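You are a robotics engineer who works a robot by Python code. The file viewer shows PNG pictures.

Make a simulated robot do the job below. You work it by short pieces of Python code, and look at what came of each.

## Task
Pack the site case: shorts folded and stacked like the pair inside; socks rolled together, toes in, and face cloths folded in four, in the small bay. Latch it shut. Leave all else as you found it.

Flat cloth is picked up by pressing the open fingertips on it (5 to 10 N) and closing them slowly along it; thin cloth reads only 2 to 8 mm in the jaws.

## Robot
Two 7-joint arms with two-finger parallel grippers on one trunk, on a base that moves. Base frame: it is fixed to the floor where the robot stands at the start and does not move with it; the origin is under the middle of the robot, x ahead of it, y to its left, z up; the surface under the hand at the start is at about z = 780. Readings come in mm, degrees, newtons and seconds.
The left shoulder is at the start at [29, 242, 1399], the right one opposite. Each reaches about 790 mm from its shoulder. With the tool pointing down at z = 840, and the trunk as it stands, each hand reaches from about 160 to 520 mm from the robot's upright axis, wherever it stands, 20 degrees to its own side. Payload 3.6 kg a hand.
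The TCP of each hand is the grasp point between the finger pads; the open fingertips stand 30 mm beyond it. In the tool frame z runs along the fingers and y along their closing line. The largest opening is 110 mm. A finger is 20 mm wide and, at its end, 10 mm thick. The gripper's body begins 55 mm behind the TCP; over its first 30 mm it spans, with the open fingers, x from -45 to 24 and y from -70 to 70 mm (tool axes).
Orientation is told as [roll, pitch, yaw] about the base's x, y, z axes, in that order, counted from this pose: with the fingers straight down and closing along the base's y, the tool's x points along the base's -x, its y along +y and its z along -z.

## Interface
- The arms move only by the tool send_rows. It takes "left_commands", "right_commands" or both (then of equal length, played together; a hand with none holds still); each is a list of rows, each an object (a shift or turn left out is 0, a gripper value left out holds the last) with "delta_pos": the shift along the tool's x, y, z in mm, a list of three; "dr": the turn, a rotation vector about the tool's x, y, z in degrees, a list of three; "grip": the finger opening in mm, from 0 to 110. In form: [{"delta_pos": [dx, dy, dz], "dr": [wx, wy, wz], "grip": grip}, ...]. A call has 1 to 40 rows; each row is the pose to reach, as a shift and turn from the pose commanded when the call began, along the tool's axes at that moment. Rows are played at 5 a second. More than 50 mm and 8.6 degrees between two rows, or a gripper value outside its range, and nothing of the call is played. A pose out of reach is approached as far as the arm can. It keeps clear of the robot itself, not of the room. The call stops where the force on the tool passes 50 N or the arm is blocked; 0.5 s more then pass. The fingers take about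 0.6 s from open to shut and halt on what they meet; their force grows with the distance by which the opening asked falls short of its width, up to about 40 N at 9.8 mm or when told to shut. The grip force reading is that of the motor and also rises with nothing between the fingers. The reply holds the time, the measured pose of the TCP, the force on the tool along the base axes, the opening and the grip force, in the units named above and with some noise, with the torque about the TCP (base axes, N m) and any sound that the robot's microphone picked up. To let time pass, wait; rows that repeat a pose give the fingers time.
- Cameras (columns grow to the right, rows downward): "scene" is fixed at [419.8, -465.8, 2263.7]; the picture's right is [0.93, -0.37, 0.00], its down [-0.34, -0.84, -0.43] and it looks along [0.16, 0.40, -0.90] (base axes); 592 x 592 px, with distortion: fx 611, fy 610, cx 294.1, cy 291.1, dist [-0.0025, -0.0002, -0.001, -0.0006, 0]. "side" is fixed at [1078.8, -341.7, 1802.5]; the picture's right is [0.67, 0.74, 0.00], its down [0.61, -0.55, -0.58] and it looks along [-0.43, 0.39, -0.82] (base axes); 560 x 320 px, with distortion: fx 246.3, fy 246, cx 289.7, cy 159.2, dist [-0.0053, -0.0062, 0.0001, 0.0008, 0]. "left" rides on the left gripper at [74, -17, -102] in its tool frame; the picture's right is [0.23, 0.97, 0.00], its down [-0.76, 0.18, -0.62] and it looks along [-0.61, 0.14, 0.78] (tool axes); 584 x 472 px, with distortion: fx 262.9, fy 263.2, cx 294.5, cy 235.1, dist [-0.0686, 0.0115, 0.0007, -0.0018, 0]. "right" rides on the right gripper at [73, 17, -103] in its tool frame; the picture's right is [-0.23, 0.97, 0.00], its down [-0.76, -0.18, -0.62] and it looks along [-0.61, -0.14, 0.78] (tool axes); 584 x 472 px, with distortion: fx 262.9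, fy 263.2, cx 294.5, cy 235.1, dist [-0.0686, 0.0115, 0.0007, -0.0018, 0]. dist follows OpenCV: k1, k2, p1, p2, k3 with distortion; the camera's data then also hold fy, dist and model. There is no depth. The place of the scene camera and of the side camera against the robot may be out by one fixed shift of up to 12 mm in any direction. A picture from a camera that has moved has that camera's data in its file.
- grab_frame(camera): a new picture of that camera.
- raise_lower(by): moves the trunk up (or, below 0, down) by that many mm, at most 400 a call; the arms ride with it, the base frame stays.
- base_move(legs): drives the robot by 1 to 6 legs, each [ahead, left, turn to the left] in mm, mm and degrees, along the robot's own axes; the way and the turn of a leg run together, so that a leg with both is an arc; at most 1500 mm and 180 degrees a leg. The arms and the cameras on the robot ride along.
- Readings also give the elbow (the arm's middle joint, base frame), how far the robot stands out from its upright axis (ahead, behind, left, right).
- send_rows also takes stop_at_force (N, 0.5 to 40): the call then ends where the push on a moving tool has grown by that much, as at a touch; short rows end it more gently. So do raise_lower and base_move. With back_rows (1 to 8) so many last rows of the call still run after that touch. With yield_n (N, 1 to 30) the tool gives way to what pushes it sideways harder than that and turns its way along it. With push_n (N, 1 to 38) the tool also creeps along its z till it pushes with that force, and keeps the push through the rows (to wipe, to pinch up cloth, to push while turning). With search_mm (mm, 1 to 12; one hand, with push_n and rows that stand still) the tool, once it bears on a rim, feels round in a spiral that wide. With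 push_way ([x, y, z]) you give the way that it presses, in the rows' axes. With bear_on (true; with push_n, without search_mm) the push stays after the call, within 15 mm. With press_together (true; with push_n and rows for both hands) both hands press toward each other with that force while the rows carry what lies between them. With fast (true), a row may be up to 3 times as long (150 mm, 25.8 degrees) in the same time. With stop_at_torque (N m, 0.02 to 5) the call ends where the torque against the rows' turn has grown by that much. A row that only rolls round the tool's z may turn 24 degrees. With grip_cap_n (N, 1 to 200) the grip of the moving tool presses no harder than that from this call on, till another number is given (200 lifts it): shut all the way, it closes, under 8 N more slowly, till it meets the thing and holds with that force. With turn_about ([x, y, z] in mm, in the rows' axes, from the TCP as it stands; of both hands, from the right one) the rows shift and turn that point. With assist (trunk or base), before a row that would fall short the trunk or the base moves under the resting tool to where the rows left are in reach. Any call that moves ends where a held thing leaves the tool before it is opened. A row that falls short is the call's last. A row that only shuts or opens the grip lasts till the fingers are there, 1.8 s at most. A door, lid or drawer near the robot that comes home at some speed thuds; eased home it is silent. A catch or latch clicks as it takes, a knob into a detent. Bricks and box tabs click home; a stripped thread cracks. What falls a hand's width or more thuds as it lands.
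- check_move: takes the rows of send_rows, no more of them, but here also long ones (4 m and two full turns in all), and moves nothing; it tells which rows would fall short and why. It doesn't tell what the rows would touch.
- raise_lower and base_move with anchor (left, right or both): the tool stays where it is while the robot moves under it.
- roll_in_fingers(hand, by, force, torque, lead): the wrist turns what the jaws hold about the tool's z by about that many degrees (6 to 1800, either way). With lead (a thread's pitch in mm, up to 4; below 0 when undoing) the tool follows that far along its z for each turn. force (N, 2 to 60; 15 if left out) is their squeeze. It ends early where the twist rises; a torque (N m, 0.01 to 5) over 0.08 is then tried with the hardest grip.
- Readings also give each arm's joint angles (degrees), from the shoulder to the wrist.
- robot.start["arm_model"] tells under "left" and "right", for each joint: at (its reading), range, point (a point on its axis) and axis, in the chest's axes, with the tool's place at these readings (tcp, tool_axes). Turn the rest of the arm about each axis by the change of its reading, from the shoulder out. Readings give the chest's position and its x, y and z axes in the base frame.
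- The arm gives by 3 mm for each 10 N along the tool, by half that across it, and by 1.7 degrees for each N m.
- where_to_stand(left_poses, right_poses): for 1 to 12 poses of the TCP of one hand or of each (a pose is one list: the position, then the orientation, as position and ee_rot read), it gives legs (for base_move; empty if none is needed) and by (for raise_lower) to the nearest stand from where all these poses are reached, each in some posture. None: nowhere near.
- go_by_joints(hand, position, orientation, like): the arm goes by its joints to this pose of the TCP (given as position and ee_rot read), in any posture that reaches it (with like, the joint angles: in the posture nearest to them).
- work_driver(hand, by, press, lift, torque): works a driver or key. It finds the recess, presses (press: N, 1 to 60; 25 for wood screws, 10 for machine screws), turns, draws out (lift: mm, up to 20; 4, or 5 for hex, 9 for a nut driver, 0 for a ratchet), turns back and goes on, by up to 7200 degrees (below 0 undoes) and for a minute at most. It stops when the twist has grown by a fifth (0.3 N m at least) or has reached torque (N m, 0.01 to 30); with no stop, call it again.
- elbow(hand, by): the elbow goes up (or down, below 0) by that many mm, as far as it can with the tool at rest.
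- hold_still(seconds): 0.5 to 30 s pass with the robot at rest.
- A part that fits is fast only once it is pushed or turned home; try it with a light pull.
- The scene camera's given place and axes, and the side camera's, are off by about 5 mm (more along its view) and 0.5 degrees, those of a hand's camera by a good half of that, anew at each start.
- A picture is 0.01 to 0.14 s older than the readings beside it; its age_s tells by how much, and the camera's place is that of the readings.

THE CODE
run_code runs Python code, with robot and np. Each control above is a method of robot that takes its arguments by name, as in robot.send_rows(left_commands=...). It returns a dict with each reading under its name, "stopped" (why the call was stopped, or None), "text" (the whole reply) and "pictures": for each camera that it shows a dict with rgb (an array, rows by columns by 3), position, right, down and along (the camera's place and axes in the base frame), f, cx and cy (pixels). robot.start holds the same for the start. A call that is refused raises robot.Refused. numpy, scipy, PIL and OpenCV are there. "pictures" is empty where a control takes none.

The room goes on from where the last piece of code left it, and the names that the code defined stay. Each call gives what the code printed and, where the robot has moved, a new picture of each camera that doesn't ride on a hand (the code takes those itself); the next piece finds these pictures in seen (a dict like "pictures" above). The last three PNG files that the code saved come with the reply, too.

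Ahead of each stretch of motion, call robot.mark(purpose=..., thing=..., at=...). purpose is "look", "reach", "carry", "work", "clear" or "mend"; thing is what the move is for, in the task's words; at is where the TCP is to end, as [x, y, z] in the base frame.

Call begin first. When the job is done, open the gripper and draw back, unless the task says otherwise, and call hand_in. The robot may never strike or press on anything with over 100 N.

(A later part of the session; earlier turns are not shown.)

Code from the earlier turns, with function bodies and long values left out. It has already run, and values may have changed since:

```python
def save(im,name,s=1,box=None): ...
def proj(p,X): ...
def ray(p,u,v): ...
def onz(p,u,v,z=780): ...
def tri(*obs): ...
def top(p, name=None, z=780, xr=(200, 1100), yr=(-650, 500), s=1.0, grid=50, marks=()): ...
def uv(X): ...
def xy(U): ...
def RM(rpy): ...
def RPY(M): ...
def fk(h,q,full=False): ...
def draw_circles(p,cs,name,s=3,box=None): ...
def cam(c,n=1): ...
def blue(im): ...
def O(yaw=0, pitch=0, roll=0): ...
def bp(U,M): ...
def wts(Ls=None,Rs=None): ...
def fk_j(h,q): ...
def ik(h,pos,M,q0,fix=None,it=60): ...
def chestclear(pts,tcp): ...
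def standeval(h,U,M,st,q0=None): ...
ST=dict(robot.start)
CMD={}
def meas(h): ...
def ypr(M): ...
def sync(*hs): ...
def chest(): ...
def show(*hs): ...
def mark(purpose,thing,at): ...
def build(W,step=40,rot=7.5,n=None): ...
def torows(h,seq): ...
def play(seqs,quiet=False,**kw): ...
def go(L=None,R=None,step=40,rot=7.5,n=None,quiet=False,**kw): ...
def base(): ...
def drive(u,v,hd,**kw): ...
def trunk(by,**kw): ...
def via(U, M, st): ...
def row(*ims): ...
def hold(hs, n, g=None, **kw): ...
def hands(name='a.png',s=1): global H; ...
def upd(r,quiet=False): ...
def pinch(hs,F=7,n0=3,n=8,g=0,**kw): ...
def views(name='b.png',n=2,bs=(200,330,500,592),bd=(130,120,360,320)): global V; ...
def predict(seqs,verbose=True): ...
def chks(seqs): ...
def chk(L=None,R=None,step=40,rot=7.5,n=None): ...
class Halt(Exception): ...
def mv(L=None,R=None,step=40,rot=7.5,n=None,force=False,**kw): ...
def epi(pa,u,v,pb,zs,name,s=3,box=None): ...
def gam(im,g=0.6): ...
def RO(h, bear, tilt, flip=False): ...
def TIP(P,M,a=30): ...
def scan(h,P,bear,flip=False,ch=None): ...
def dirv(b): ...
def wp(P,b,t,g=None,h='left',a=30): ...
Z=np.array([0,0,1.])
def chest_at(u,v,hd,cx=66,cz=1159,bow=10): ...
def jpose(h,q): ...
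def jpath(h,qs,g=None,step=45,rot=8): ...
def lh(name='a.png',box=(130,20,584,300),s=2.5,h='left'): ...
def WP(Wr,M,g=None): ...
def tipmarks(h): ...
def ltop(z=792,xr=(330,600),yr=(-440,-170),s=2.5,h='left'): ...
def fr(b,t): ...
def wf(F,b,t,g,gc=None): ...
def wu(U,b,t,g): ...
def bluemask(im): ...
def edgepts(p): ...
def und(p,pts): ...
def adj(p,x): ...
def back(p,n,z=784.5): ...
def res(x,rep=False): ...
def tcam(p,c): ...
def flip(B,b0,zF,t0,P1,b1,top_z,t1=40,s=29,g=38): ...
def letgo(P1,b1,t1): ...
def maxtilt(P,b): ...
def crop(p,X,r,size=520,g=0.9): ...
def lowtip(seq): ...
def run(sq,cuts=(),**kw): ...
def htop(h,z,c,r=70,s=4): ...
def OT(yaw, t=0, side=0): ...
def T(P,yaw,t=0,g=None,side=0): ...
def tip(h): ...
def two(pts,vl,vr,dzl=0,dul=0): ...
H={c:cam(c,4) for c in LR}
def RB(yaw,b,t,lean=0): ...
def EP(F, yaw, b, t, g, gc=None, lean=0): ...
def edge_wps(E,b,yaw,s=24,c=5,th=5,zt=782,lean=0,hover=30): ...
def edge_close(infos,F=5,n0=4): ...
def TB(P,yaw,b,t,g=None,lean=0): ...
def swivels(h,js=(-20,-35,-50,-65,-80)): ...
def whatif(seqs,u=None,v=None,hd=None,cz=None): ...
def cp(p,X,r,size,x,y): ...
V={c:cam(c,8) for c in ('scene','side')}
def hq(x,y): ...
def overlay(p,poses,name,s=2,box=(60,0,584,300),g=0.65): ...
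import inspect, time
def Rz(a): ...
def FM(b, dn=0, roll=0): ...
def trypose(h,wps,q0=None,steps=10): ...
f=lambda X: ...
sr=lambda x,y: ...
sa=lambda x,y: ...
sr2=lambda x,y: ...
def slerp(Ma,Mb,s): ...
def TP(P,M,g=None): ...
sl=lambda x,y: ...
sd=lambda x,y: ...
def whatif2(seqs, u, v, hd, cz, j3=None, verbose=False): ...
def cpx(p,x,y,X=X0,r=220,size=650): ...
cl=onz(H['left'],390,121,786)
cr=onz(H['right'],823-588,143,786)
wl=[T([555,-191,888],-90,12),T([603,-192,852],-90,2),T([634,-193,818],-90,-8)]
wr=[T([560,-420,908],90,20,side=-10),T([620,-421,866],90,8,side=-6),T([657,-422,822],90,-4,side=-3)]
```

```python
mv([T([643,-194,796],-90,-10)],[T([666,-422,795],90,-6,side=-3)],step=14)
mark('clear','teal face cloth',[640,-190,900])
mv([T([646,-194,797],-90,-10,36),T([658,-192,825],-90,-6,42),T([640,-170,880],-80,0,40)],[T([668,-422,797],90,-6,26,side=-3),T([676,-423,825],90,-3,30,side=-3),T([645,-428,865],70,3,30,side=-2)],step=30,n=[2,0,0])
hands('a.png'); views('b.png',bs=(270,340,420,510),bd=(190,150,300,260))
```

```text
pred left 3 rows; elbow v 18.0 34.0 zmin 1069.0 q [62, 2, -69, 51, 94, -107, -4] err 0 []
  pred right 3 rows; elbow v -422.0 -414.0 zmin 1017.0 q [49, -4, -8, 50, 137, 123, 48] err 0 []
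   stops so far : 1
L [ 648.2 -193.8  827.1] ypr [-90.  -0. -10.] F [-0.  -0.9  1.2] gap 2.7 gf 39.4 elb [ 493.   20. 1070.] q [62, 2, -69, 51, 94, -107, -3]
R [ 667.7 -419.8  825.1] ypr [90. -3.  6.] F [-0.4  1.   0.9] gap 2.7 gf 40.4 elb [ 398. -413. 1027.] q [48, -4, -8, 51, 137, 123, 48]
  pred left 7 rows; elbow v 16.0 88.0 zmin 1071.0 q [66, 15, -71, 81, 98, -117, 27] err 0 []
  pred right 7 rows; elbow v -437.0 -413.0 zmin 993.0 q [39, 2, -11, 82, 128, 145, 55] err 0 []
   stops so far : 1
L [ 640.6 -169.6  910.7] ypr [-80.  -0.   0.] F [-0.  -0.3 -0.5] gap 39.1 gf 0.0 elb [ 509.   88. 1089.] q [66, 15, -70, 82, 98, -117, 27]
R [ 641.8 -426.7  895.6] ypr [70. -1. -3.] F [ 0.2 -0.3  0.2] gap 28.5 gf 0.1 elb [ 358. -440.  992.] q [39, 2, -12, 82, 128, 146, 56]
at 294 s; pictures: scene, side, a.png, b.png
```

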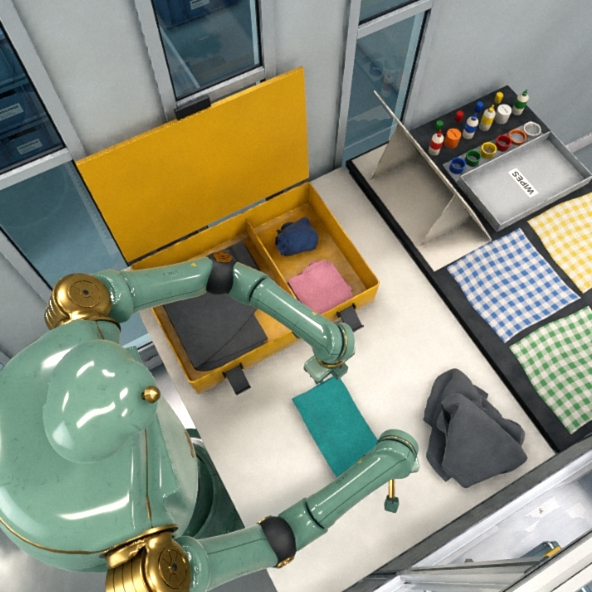

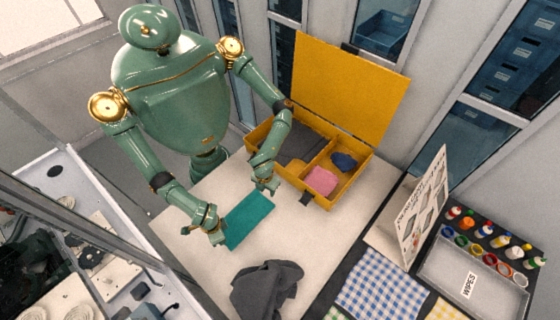

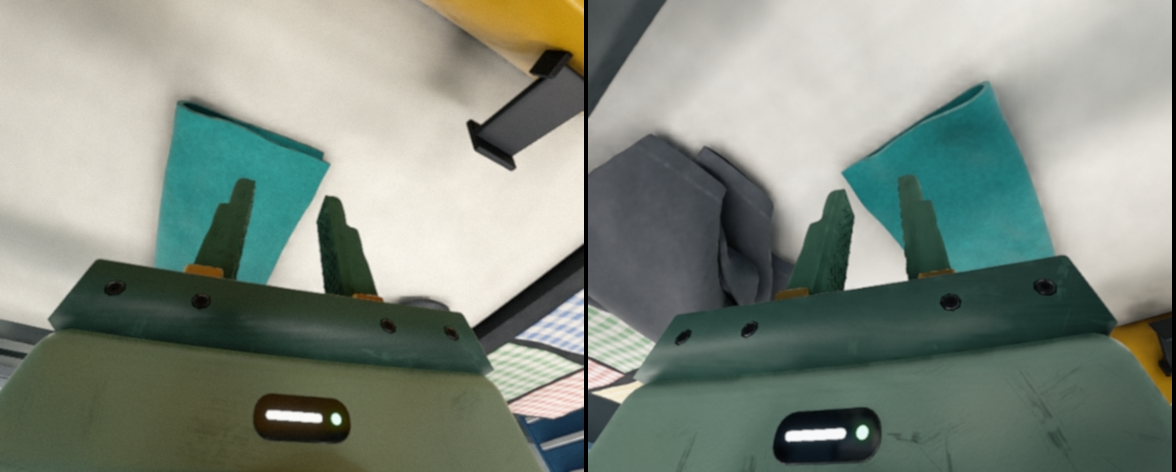

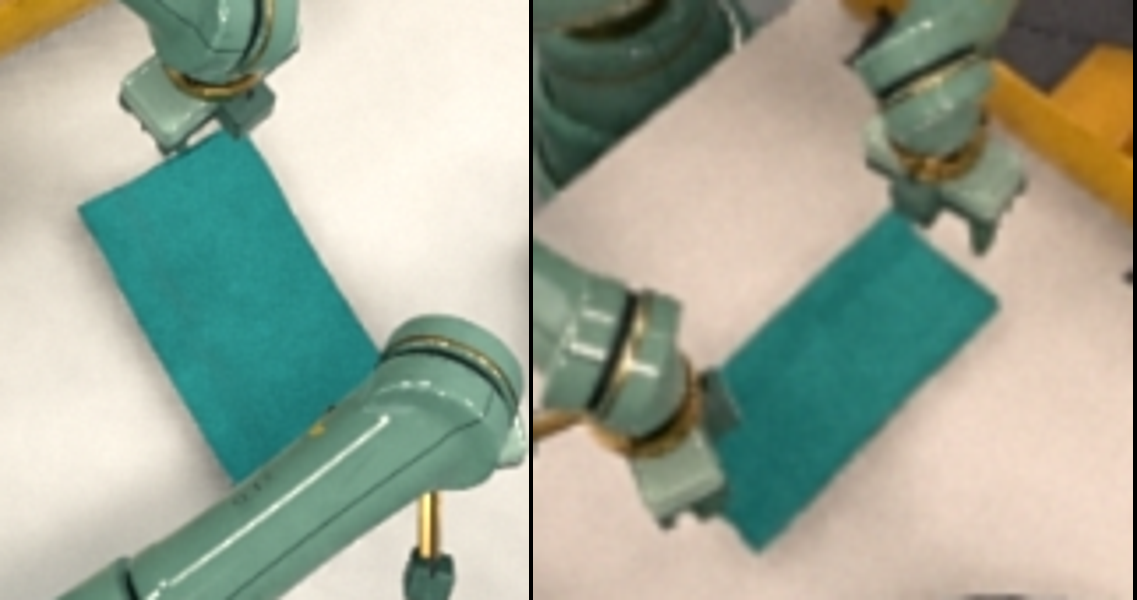

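```python
print('L',onz(H['left'],177,100,792).round(),onz(H['left'],330,164,790).round(),onz(H['left'],324,152,786).round())
print('R',onz(H['right'],842-588,174,790).round(),onz(H['right'],989-588,81,792).round(),onz(H['right'],915-588,126,789).round())
w,info=edge_wps((622,-432),91,1,s=24,c=6,th=5,zt=782)
arc=[TB([621,-392,825],1,91,2,0),TB([619,-340,868],1,91,5),TB([616,-265,872],1,91,8),TB([614,-200,840],1,91,8),TB([613,-190,803],1,91,6)]
sq=build({'right':w+arc},step=30)
chks(sq); whatif(sq)
```

```text
L [ 544. -173.  792.] [ 680. -177.  790.] [ 671. -170.  786.]
R [ 685. -430.  790.] [ 554. -433.  792.] [ 612. -432.  789.]
  pred right 24 rows; elbow v -436.0 -298.0 zmin 983.0 q [38, -23, -27, 59, 127, 125, 161] err 2 []
  check: right hand would fall short: row 19, 20, 21, 22, 23, 24 (row 19: the arm would meet the robot's body; short by 22.0 mm and 1.0 degrees; the last pose is in reach with the trunk moved by -200.0 mm; with assist the robot looks for a place from which the rows are in reach)
  whatif right (np.float64(143.5492160337334), np.float64(-157.19778171494835), np.float64(-7.900000000000001), np.float64(1238.7)) elbow v -438.0 -295.0 zmin 983.0 chest -5 q [38, -23, -26, 60, 126, 125, 160] err 1
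at 294 s; pictures: scene, side
```

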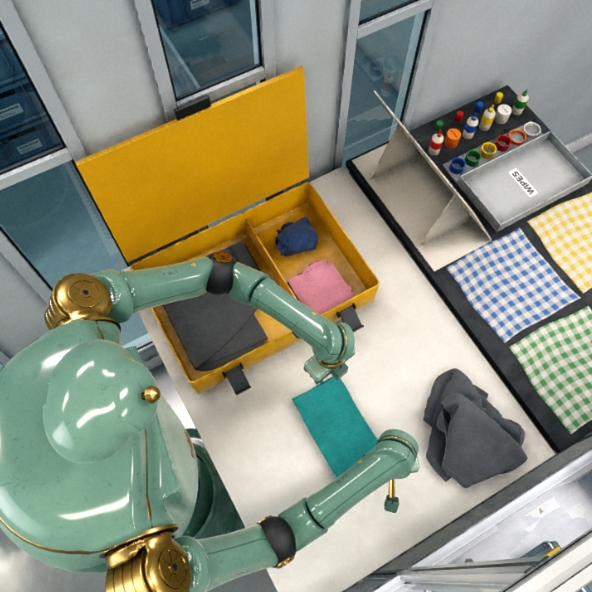

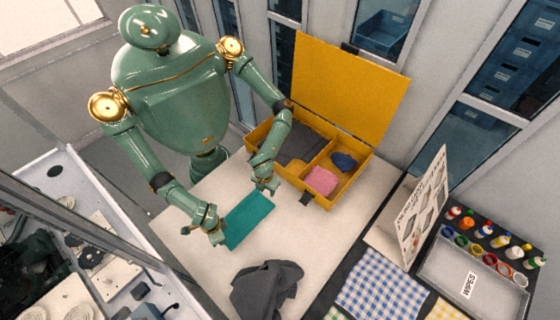

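```python
whatif2(sq,143.5,-157.2,-7.9,1160)
whatif2(sq,143.5,-157.2,-7.9,1160,j3=(8,-30))
whatif2(sq,143.5,-157.2,-7.9,1239,j3=(8,-30))
whatif2(sq,143.5,-157.2,-7.9,1239,j3=(8,-40))
```

```text
whatif right (143.5, -157.2, -7.9, 1160) elbow v -543.0 -378.0 zmin 900.0 chest 63 q2min -7 q [55, -7, -55, 78, 149, 149, 168] err 0
  whatif right (143.5, -157.2, -7.9, 1160) elbow v -546.0 -378.0 zmin 917.0 chest 63 q2min -7 q [55, -7, -55, 78, 149, 149, 168] err 11
  whatif right (143.5, -157.2, -7.9, 1239) elbow v -518.0 -328.0 zmin 983.0 chest 22 q2min -16 q [42, -16, -40, 60, 143, 125, 169] err 58
  whatif right (143.5, -157.2, -7.9, 1239) elbow v -547.0 -328.0 zmin 983.0 chest 22 q2min -16 q [42, -16, -40, 60, 143, 125, 169] err 139
at 294 s; pictures: none, as the robot has not moved
```

```python
for cz in (1180,1195): whatif2(sq,143.5,-157.2,-7.9,cz)
w,info=edge_wps((622,-432),91,3,s=24,c=6,th=5,zt=782,hover=28)
dz=65
mark('reach','teal face cloth',w[1][0])
mv(L=[T([625,-90,960],-50,0,40),T([610,-10,1030],-15,0,40)],R=[((CMD['right'][0]+w[0][0]+Z*dz)/2+Z*5,slerp(CMD['right'][1],w[0][1],.5),30),(w[0][0]+Z*dz,w[0][1],30)])
trunk(-dz)
sq=build({'right':[w[1]]+arc},step=30); chks(sq)
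lh('a.png',h='right',s=2,box=(60,0,584,300))
```

```text
whatif right (143.5, -157.2, -7.9, 1180) elbow v -520.0 -360.0 zmin 913.0 chest 47 q2min -10 q [50, -10, -49, 74, 142, 146, 164] err 1
  whatif right (143.5, -157.2, -7.9, 1195) elbow v -497.0 -342.0 zmin 927.0 chest 33 q2min -13 q [45, -13, -44, 71, 137, 142, 162] err 4
  pred left 10 rows; elbow v 106.0 250.0 zmin 1098.0 q [87, 48, -77, 112, 129, -122, 98] err 0 []
  pred right 10 rows; elbow v -442.0 -432.0 zmin 989.0 q [38, 2, -6, 86, 120, 164, 105] err 3 []
   stops so far : 1
L [ 610.4   -9.9 1061.2] ypr [-15.   0.   0.] F [-0.2 -0.2 -0.6] gap 39.1 gf 0.0 elb [ 489.  251. 1214.] q [89, 48, -78, 112, 129, -121, 97]
R [ 619.9 -426.3  911.4] ypr [3. 0. 8.] F [ 0.2 -0.2  0.3] gap 28.5 gf 0.0 elb [ 353. -444.  988.] q [38, 3, -6, 87, 120, 165, 106]
   stops so far : 1
chest [ 199. -167. 1174.] bow 9.1 [-287.0, 476.0]
L [610.8  -9.4 996.6] ypr [-15.   0.  -0.] F [ 0.1 -0.2 -0.4] gap 39.1 gf 0.1 elb [ 500.  259. 1194.] q [106, 50, -95, 116, 128, -107, 92]
R [ 619.6 -426.4  847.4] ypr [3. 0. 8.] F [-0.2  0.2  0. ] gap 28.5 gf 0.1 elb [ 356. -481.  919.] q [39, 10, -14, 93, 132, 164, 115]
  pred right 14 rows; elbow v -509.0 -364.0 zmin 908.0 q [51, -10, -51, 74, 144, 147, 165] err 1 []
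at 298 s; pictures: scene, side, a.png
```

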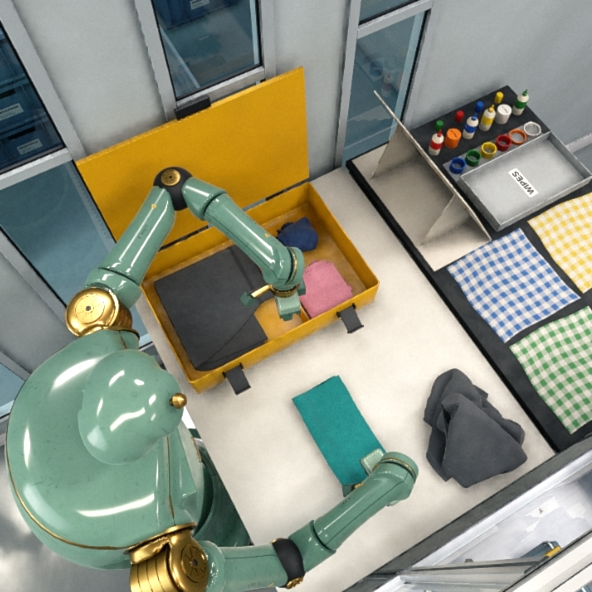

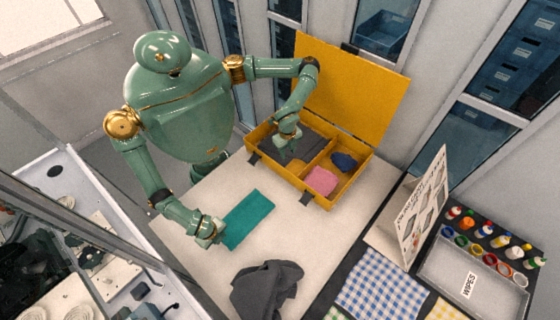

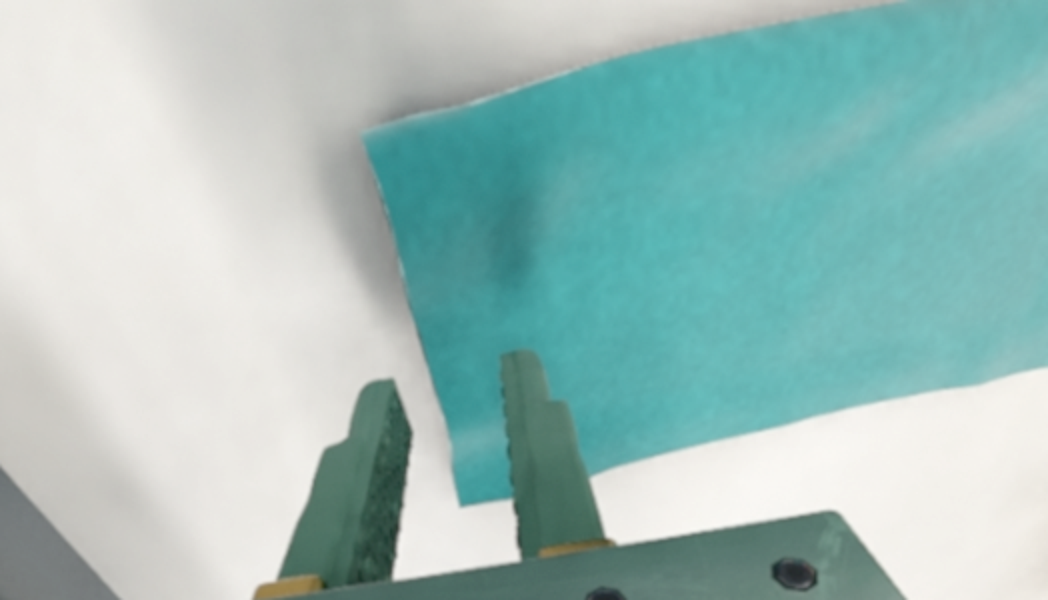

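```python
P=H['right']
print(onz(P,60+364/2,134/2,790).round(),onz(P,60+460/2,505/2,792).round(),onz(P,60+428/2,360/2,789).round())
mv(R=[w[1]],step=15)
edge_close({'right':info},n0=2)
lh('a.png',h='right',s=2,box=(60,0,584,300))
if 5<ST['right_finger_gap']<9:
    mark('work','teal face cloth',arc[3][0])
    mv(R=arc[:4],step=24)
    lh('b.png',h='right',s=2,box=(60,0,584,300)); views('c.png',bs=(260,340,400,490),bd=(200,160,300,250))
```

```text
[ 552. -432.  790.] [ 682. -432.  792.] [ 619. -430.  789.]
  pred right 2 rows; elbow v -465.0 -451.0 zmin 908.0 q [37, 4, -8, 89, 131, 155, 116] err 0 []
   stops so far : 1
R [ 622.5 -426.5  817.4] ypr [3. 0. 8.] F [-0.1 -0.3  1.2] gap 28.5 gf 0.0 elb [ 350. -450.  908.] q [37, 4, -8, 89, 130, 155, 115]
   stops so far : 1
R [ 621.8 -409.5  818.8] ypr [ 3. -0.  0.] F [ 0.1 -1.2  4.3] gap 5.7 gf 5.0 elb [ 353. -445.  908.] q [37, 4, -15, 90, 124, 157, 118]
  pred right 13 rows; elbow v -509.0 -384.0 zmin 918.0 q [58, -7, -56, 78, 146, 157, 163] err 1 []
   stops so far : 1
R [ 613.5 -194.9  867.8] ypr [ 1. -0. -8.] F [-0.3  0.   0.4] gap 5.3 gf 4.9 elb [ 432. -380.  979.] q [57, -7, -55, 78, 142, 158, 161]
at 304 s; pictures: scene, side, a.png, b.png, c.png
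```

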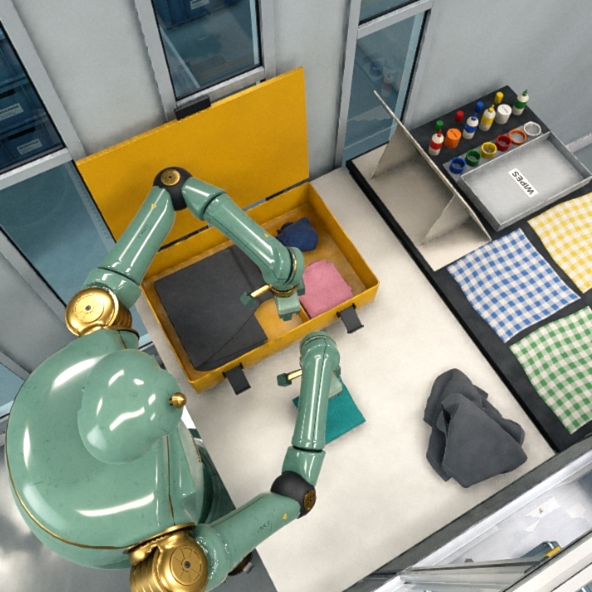

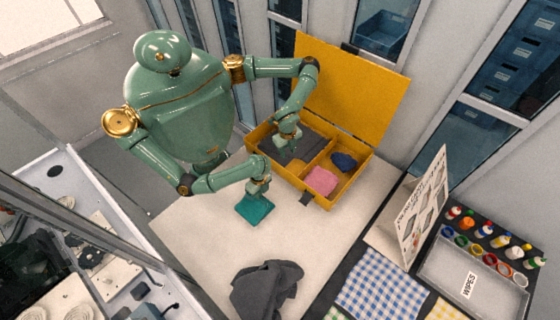

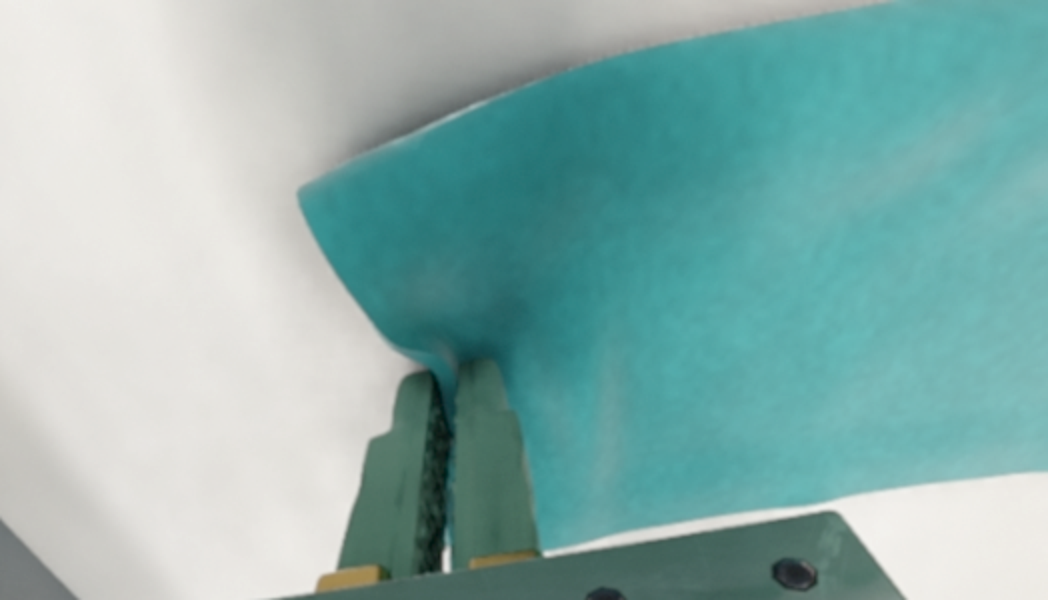

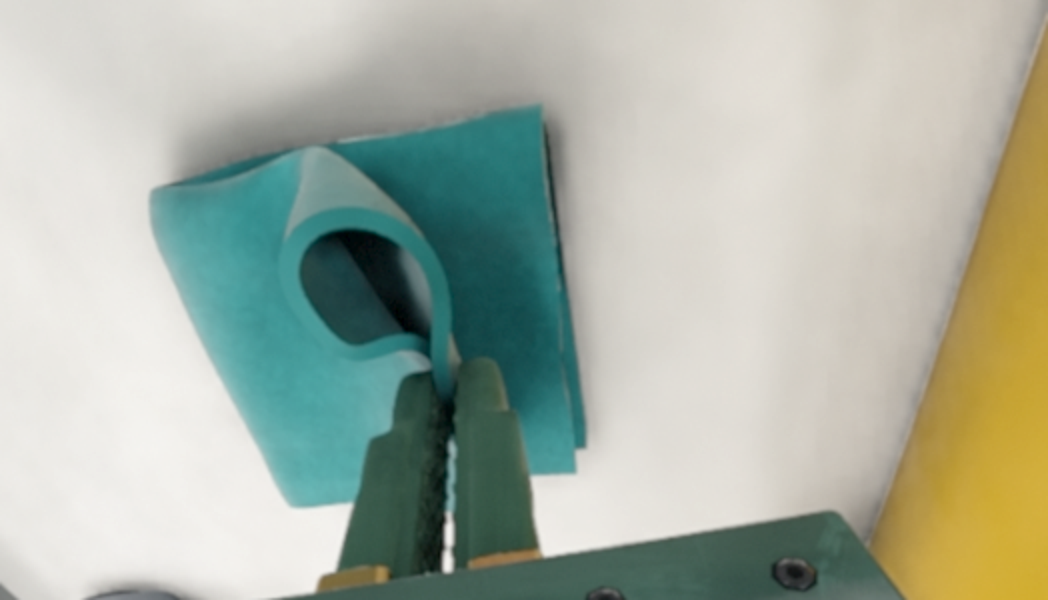

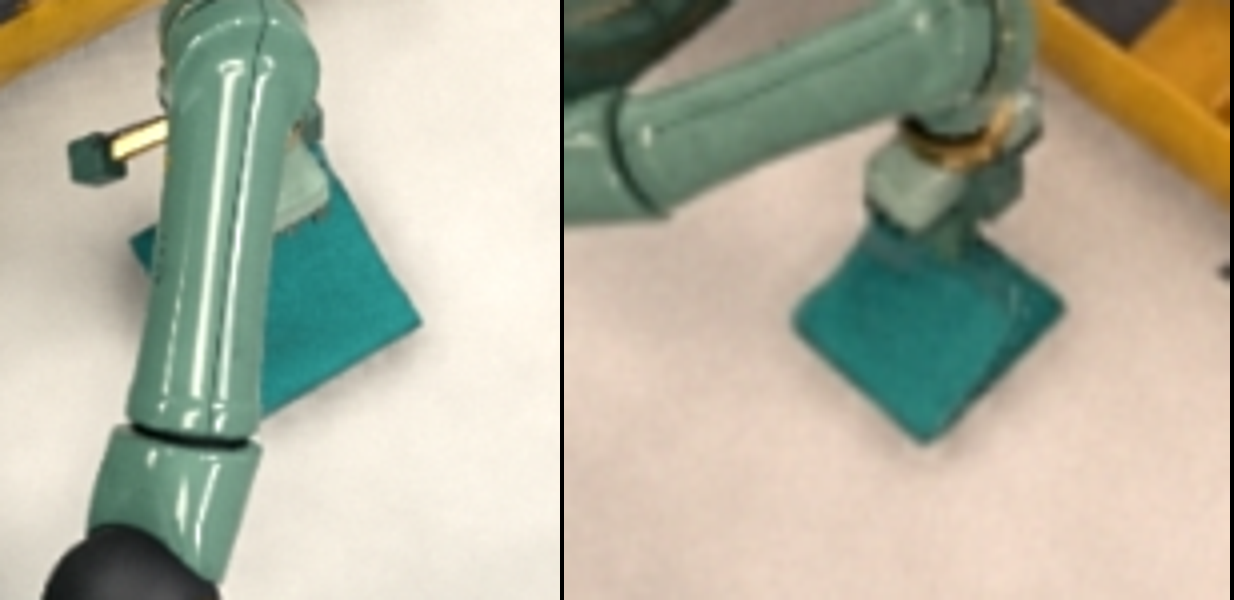

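```python
P=H['right']; o=lambda x,y,z:onz(P,60+x/2,y/2,z).round()
print('near-left',o(541,106,792),'far-left',o(577,472,790),o(586,447,786),'fold near',o(152,192,794),'fold far',o(290,505,794))
print(tip('right').round())
```

```text
near-left [ 550. -169.  792.] far-left [ 684. -171.  790.] [ 674. -167.  786.] fold near [ 546. -298.  794.] fold far [ 689. -311.  794.]
[ 614. -199.  838.]
at 304 s; pictures: none, as the robot has not moved
```

```python
mv(R=[TB([617,-186,818],4,91,6),TB([618,-188,803],4,91,6)],step=14)
lh('a.png',h='right',s=2,box=(60,0,584,300))
mark('clear','teal face cloth',[630,-300,900])
mv(R=[TB([618,-183,805],4,91,6,26),TB([618,-177,830],4,91,4,34),TB([625,-230,868],6,91,-4,40)],step=30,n=[2,0,0])
lh('b.png',h='right',s=2,box=(60,0,584,300))
```

```text
pred right 4 rows; elbow v -368.0 -357.0 zmin 959.0 q [51, -11, -49, 73, 142, 146, 161] err 0 []
   stops so far : 1
R [ 617.1 -183.4  831.3] ypr [ 4. -1. -6.] F [0.  0.3 1.8] gap 5.3 gf 4.5 elb [ 405. -349.  956.] q [50, -13, -46, 72, 137, 148, 157]
  pred right 6 rows; elbow v -413.0 -346.0 zmin 956.0 q [54, -2, -43, 87, 146, 159, 149] err 0 []
   stops so far : 1
R [ 624.7 -231.8  896. ] ypr [6. 0. 4.] F [ 0.2 -0.2  0. ] gap 40.7 gf 0.1 elb [ 423. -414.  967.] q [54, -2, -43, 86, 146, 159, 149]
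at 307 s; pictures: scene, side, a.png, b.png
```

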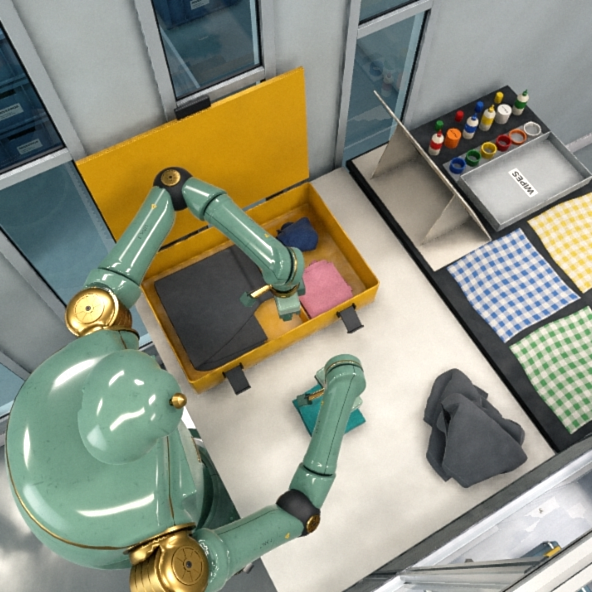

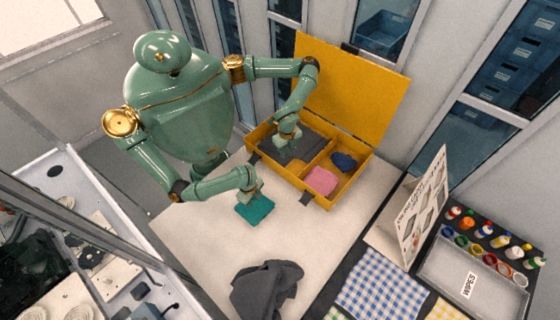

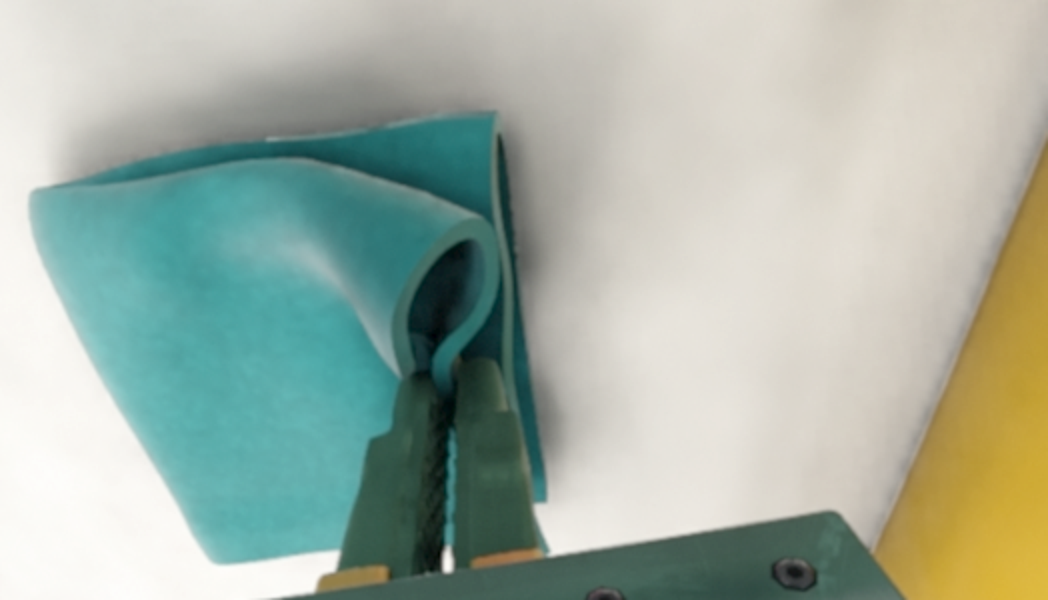

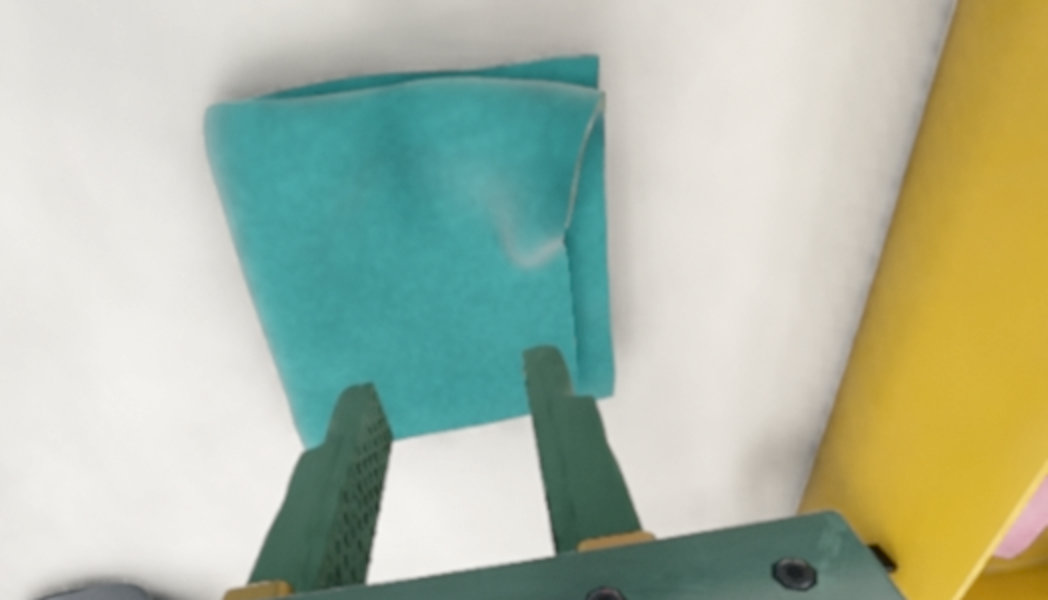

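```python
save(top(H['right'],z=795,xr=(520,720),yr=(-340,-130),s=3.6,grid=20),'c.png')
P=H['right']; o=lambda x,y,z:onz(P,60+x/2,y/2,z).round()
print(o(598,56,790),o(613,394,787),o(577,392,797),o(566,240,799),o(604,95,803),o(208,110,797),o(304,449,797))
```

```text
[ 547. -170.  790.] [ 679. -160.  787.] [ 669. -180.  797.] [ 603. -184.  799.] [ 558. -171.  803.] [ 546. -297.  797.] [ 679. -307.  797.]
at 307 s; pictures: c.png
```

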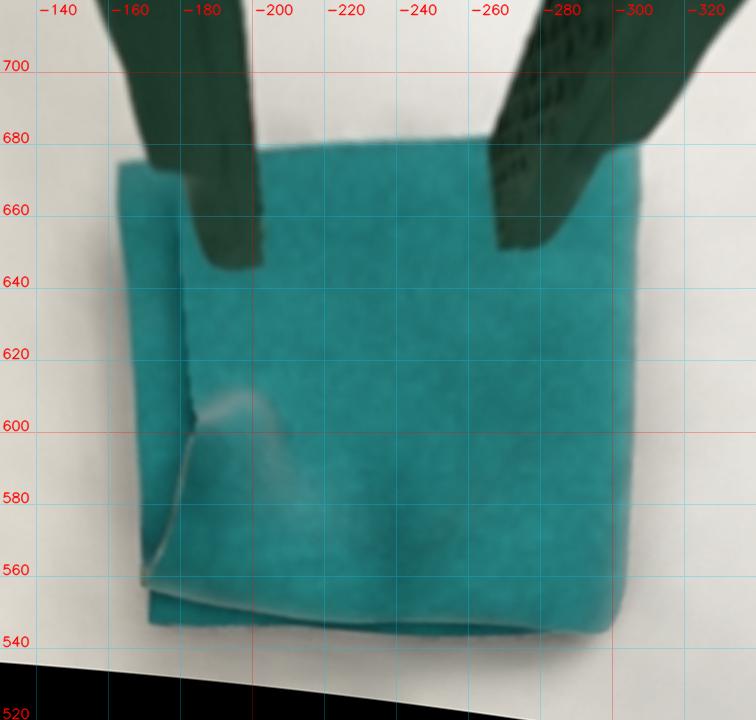

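```python
w,info=edge_wps((624,-166),-88,2,s=36,c=5,th=16,zt=783,hover=45)
print(info)
wr=[T([680,-330,900],10,15,40),T([720,-410,915],10,28,40),T([730,-420,915],10,30,40)]
wl=[T([615,-70,930],-8,0,41),w[0],w[0]]
chk(wl[:2]+[w[1]],wr)
mark('reach','teal face cloth',w[1][0])
mv(wl[:2],[wr[0],wr[2]])
hands('a.png')
```

```text
(array([ 625.25638188, -201.97806977,  802.        ]), 2, -88, np.float64(-19.058332482892844), 41, 0)
  pred left 9 rows; elbow v 158.0 244.0 zmin 1064.0 q [77, 29, -92, 96, 93, -72, 98] err 0 []
  pred right 9 rows; elbow v -484.0 -438.0 zmin 942.0 q [47, 9, -18, 98, 151, 125, 139] err 0 []
  pred left 7 rows; elbow v 164.0 244.0 zmin 1089.0 q [83, 31, -91, 100, 99, -76, 101] err 0 []
  pred right 7 rows; elbow v -480.0 -438.0 zmin 942.0 q [47, 9, -18, 98, 151, 125, 139] err 0 []
   stops so far : 1
L [ 623.6 -172.4  867.3] ypr [  2.  -0. -19.] F [ 0.3  0.1 -0.4] gap 39.1 gf 0.1 elb [ 540.  163. 1091.] q [83, 30, -92, 100, 99, -76, 101]
R [ 715.  -419.9  938.7] ypr [12. 29. -6.] F [-0.6 -1.2  0.1] gap 40.7 gf 0.0 elb [ 387. -453.  936.] q [45, 4, -13, 97, 144, 127, 132]
at 309 s; pictures: scene, side, a.png
```

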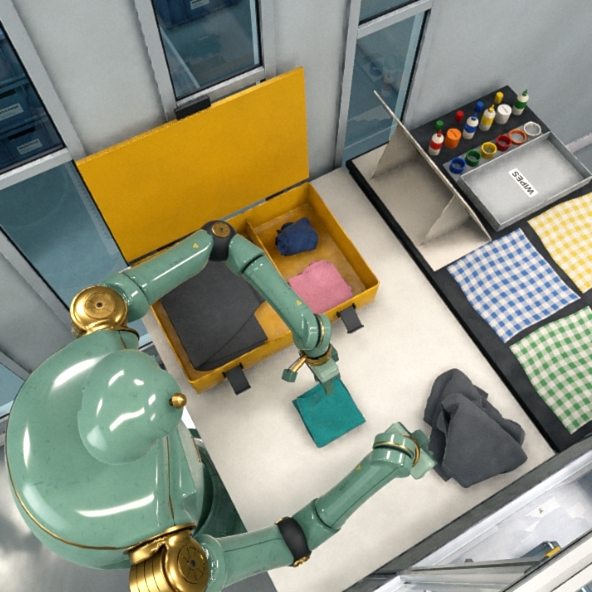

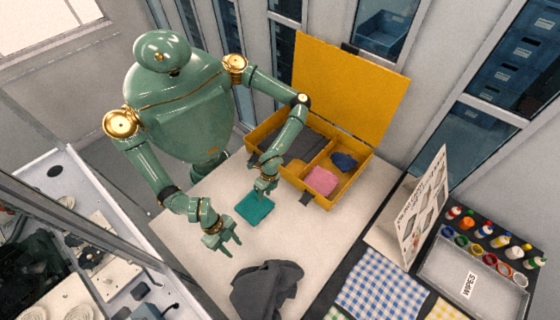

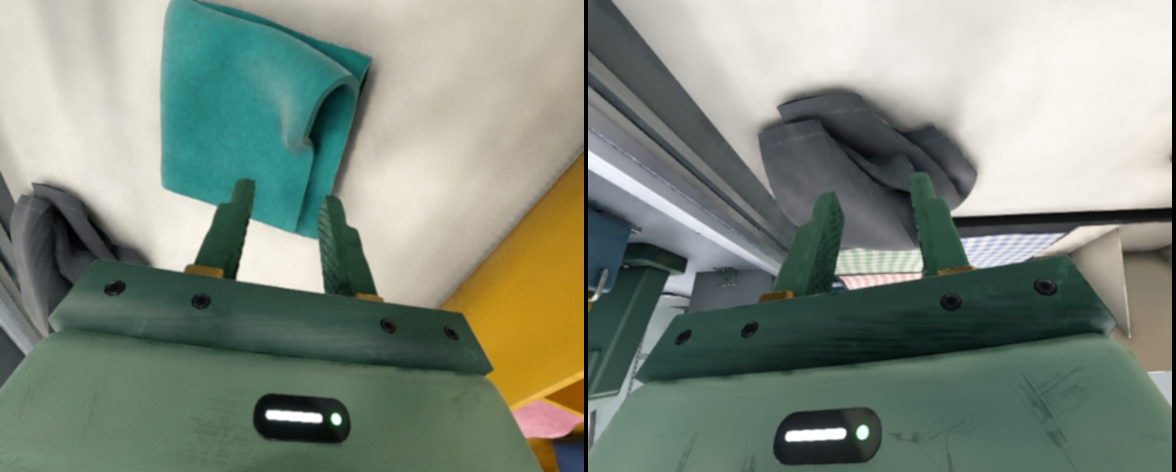

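```python
P=H['left']; print(onz(P,372,58,787).round(),onz(P,335,190,785).round(),onz(P,296,228,797).round(),onz(P,313,152,799).round())
mv([w[1]],step=18)
lh('a.png',s=2,box=(60,0,584,300))
edge_close({'left':info},n0=3)
lh('b.png',s=2,box=(60,0,584,300))
```

```text
[ 549. -169.  787.] [ 637. -161.  785.] [ 675. -179.  797.] [ 610. -184.  799.]
  pred left 3 rows; elbow v 158.0 162.0 zmin 1065.0 q [78, 29, -92, 96, 93, -72, 98] err 0 []
   stops so far : 1
L [ 624.  -172.2  824.4] ypr [  2.  -0. -19.] F [0.5 0.4 4.2] gap 38.8 gf 0.0 elb [ 534.  157. 1066.] q [78, 29, -92, 96, 94, -72, 98]
   stops so far : 1
L [ 624.9 -200.7  827.7] ypr [ 2. -0.  0.] F [-0.7  0.4  4.5] gap 8.4 gf 29.4 elb [ 556.   70. 1094.] q [86, 13, -100, 84, 105, -91, 110]
at 312 s; pictures: scene, side, a.png, b.png
```

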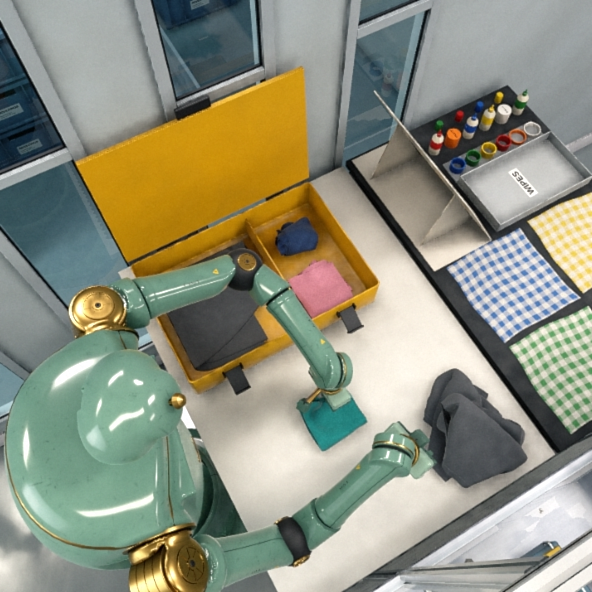

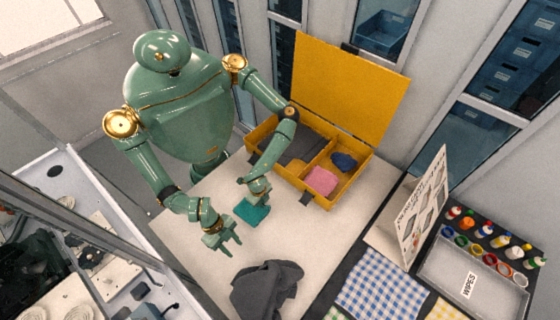

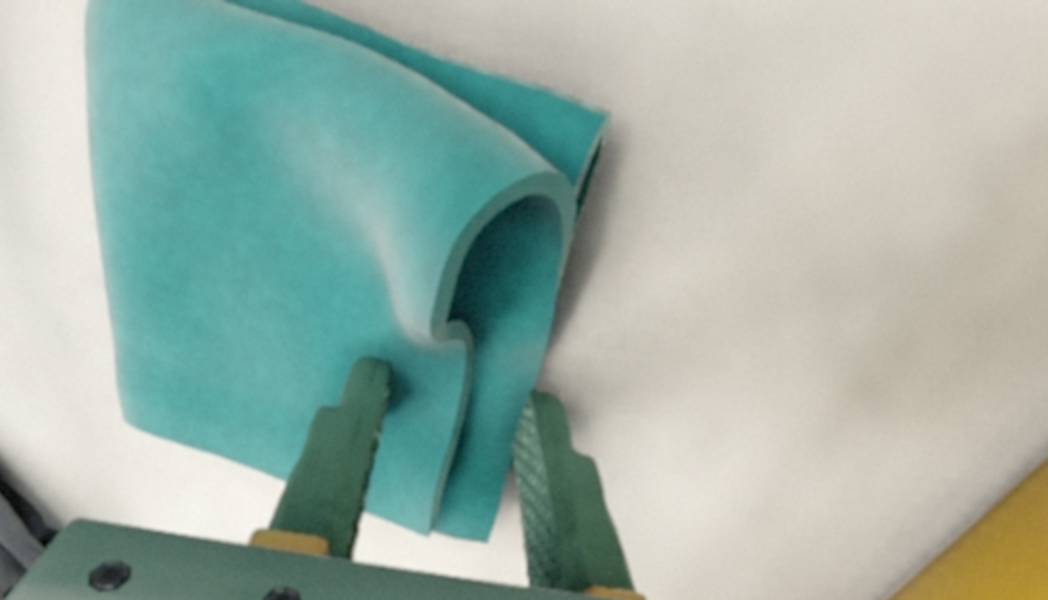

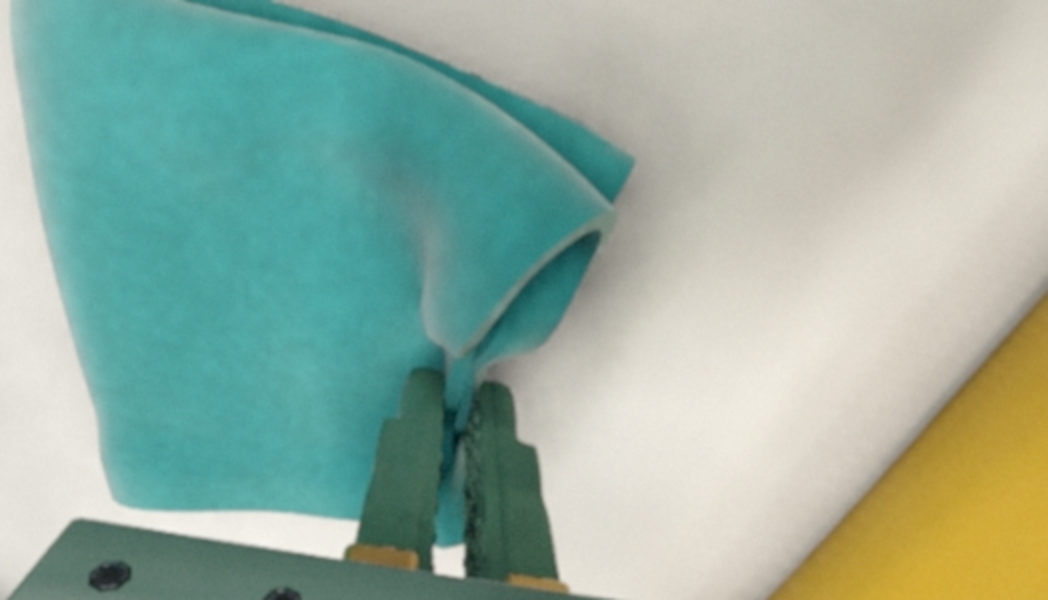

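```python
mark('carry','teal face cloth',[765,100,845])
mv([T([626,-208,835],2),T([630,-218,862],2)],step=20)
lh('a.png',s=2,box=(60,0,584,300))
V['scene']=cam('scene',3);V['side']=cam('side',4)
save(row(crop(V['scene'],(625,-230,820),110,600),crop(V['side'],(625,-230,820),110,600)),'b.png')
```

```text
pred left 4 rows; elbow v 59.0 69.0 zmin 1106.0 q [93, 11, -98, 85, 114, -96, 113] err 0 []
   stops so far : 1
L [ 629.6 -218.5  890.3] ypr [ 2. -0.  0.] F [ 0.  -0.5 -0.6] gap 8.4 gf 29.7 elb [ 562.   58. 1132.] q [93, 11, -98, 85, 114, -96, 114]
at 313 s; pictures: scene, side, a.png, b.png
```

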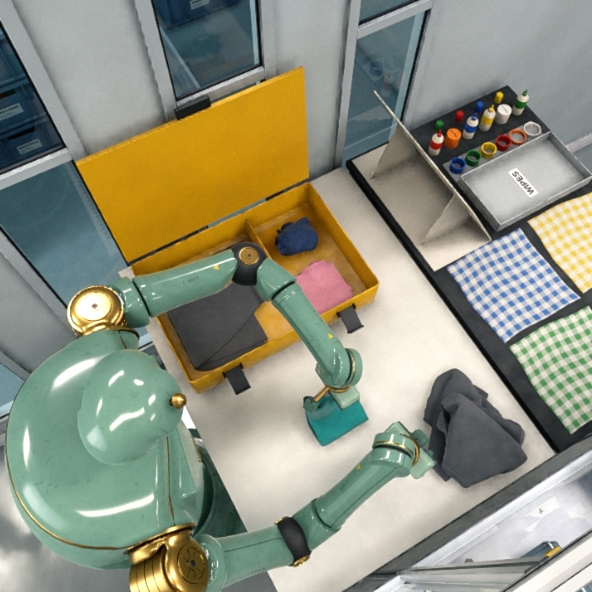

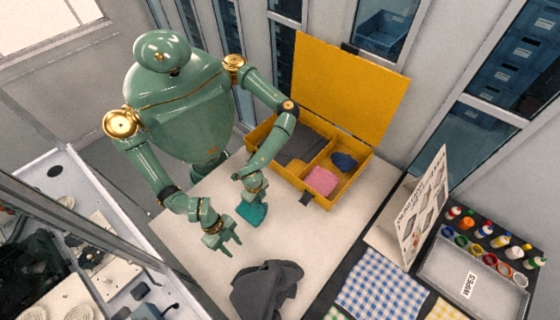

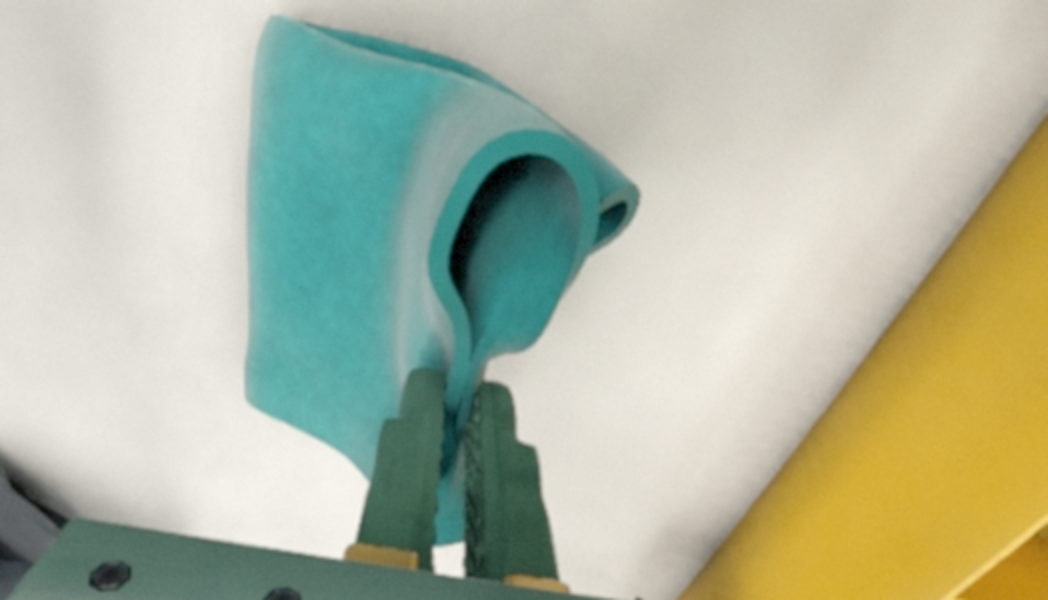

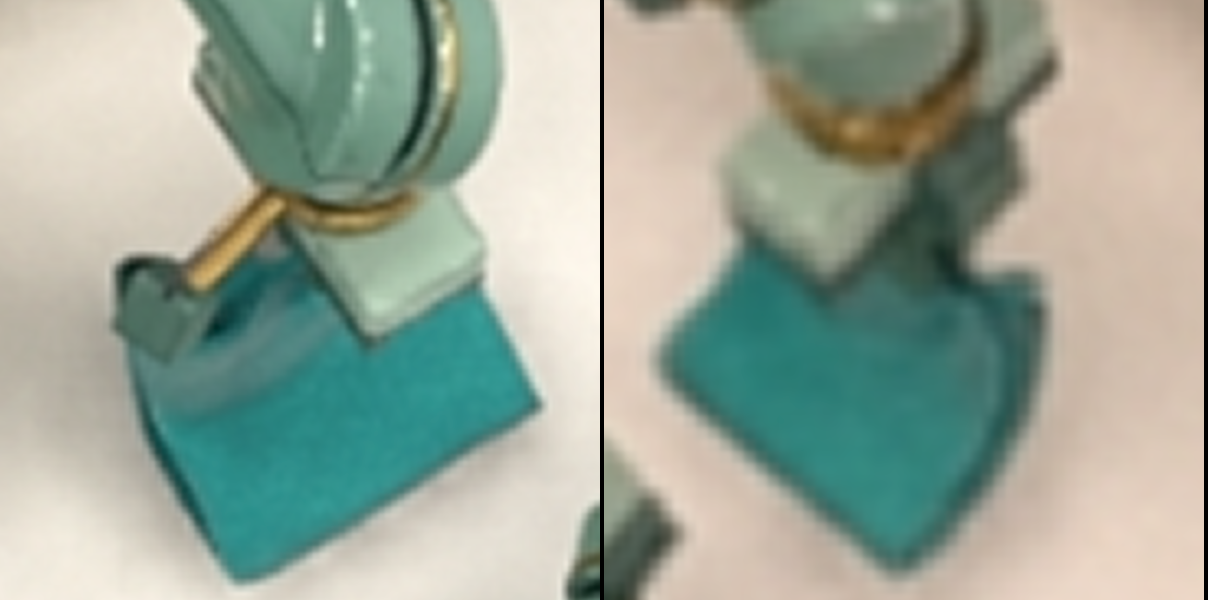

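```python
mv([T([650,-215,935],2),T([710,-130,1015],1,5),T([760,-20,1020],0,5),T([767,25,985],0,0)],step=32)
time.sleep(0.6)
lh('a.png',s=2,box=(60,0,584,300))
V['scene']=cam('scene',3);V['side']=cam('side',4)
save(row(crop(V['scene'],(765,25,900),150,600),crop(V['side'],(765,25,900),150,600)),'b.png')
```

```text
pred left 14 rows; elbow v 60.0 200.0 zmin 1149.0 q [102, 38, -89, 73, 129, -115, 81] err 0 []
   stops so far : 1
L [ 766.2   24.6 1013.7] ypr [ 0. -0.  0.] F [ 0.  -0.4 -0.8] gap 8.4 gf 28.9 elb [ 536.  201. 1189.] q [103, 38, -90, 73, 130, -114, 81]
at 318 s; pictures: scene, side, a.png, b.png
```

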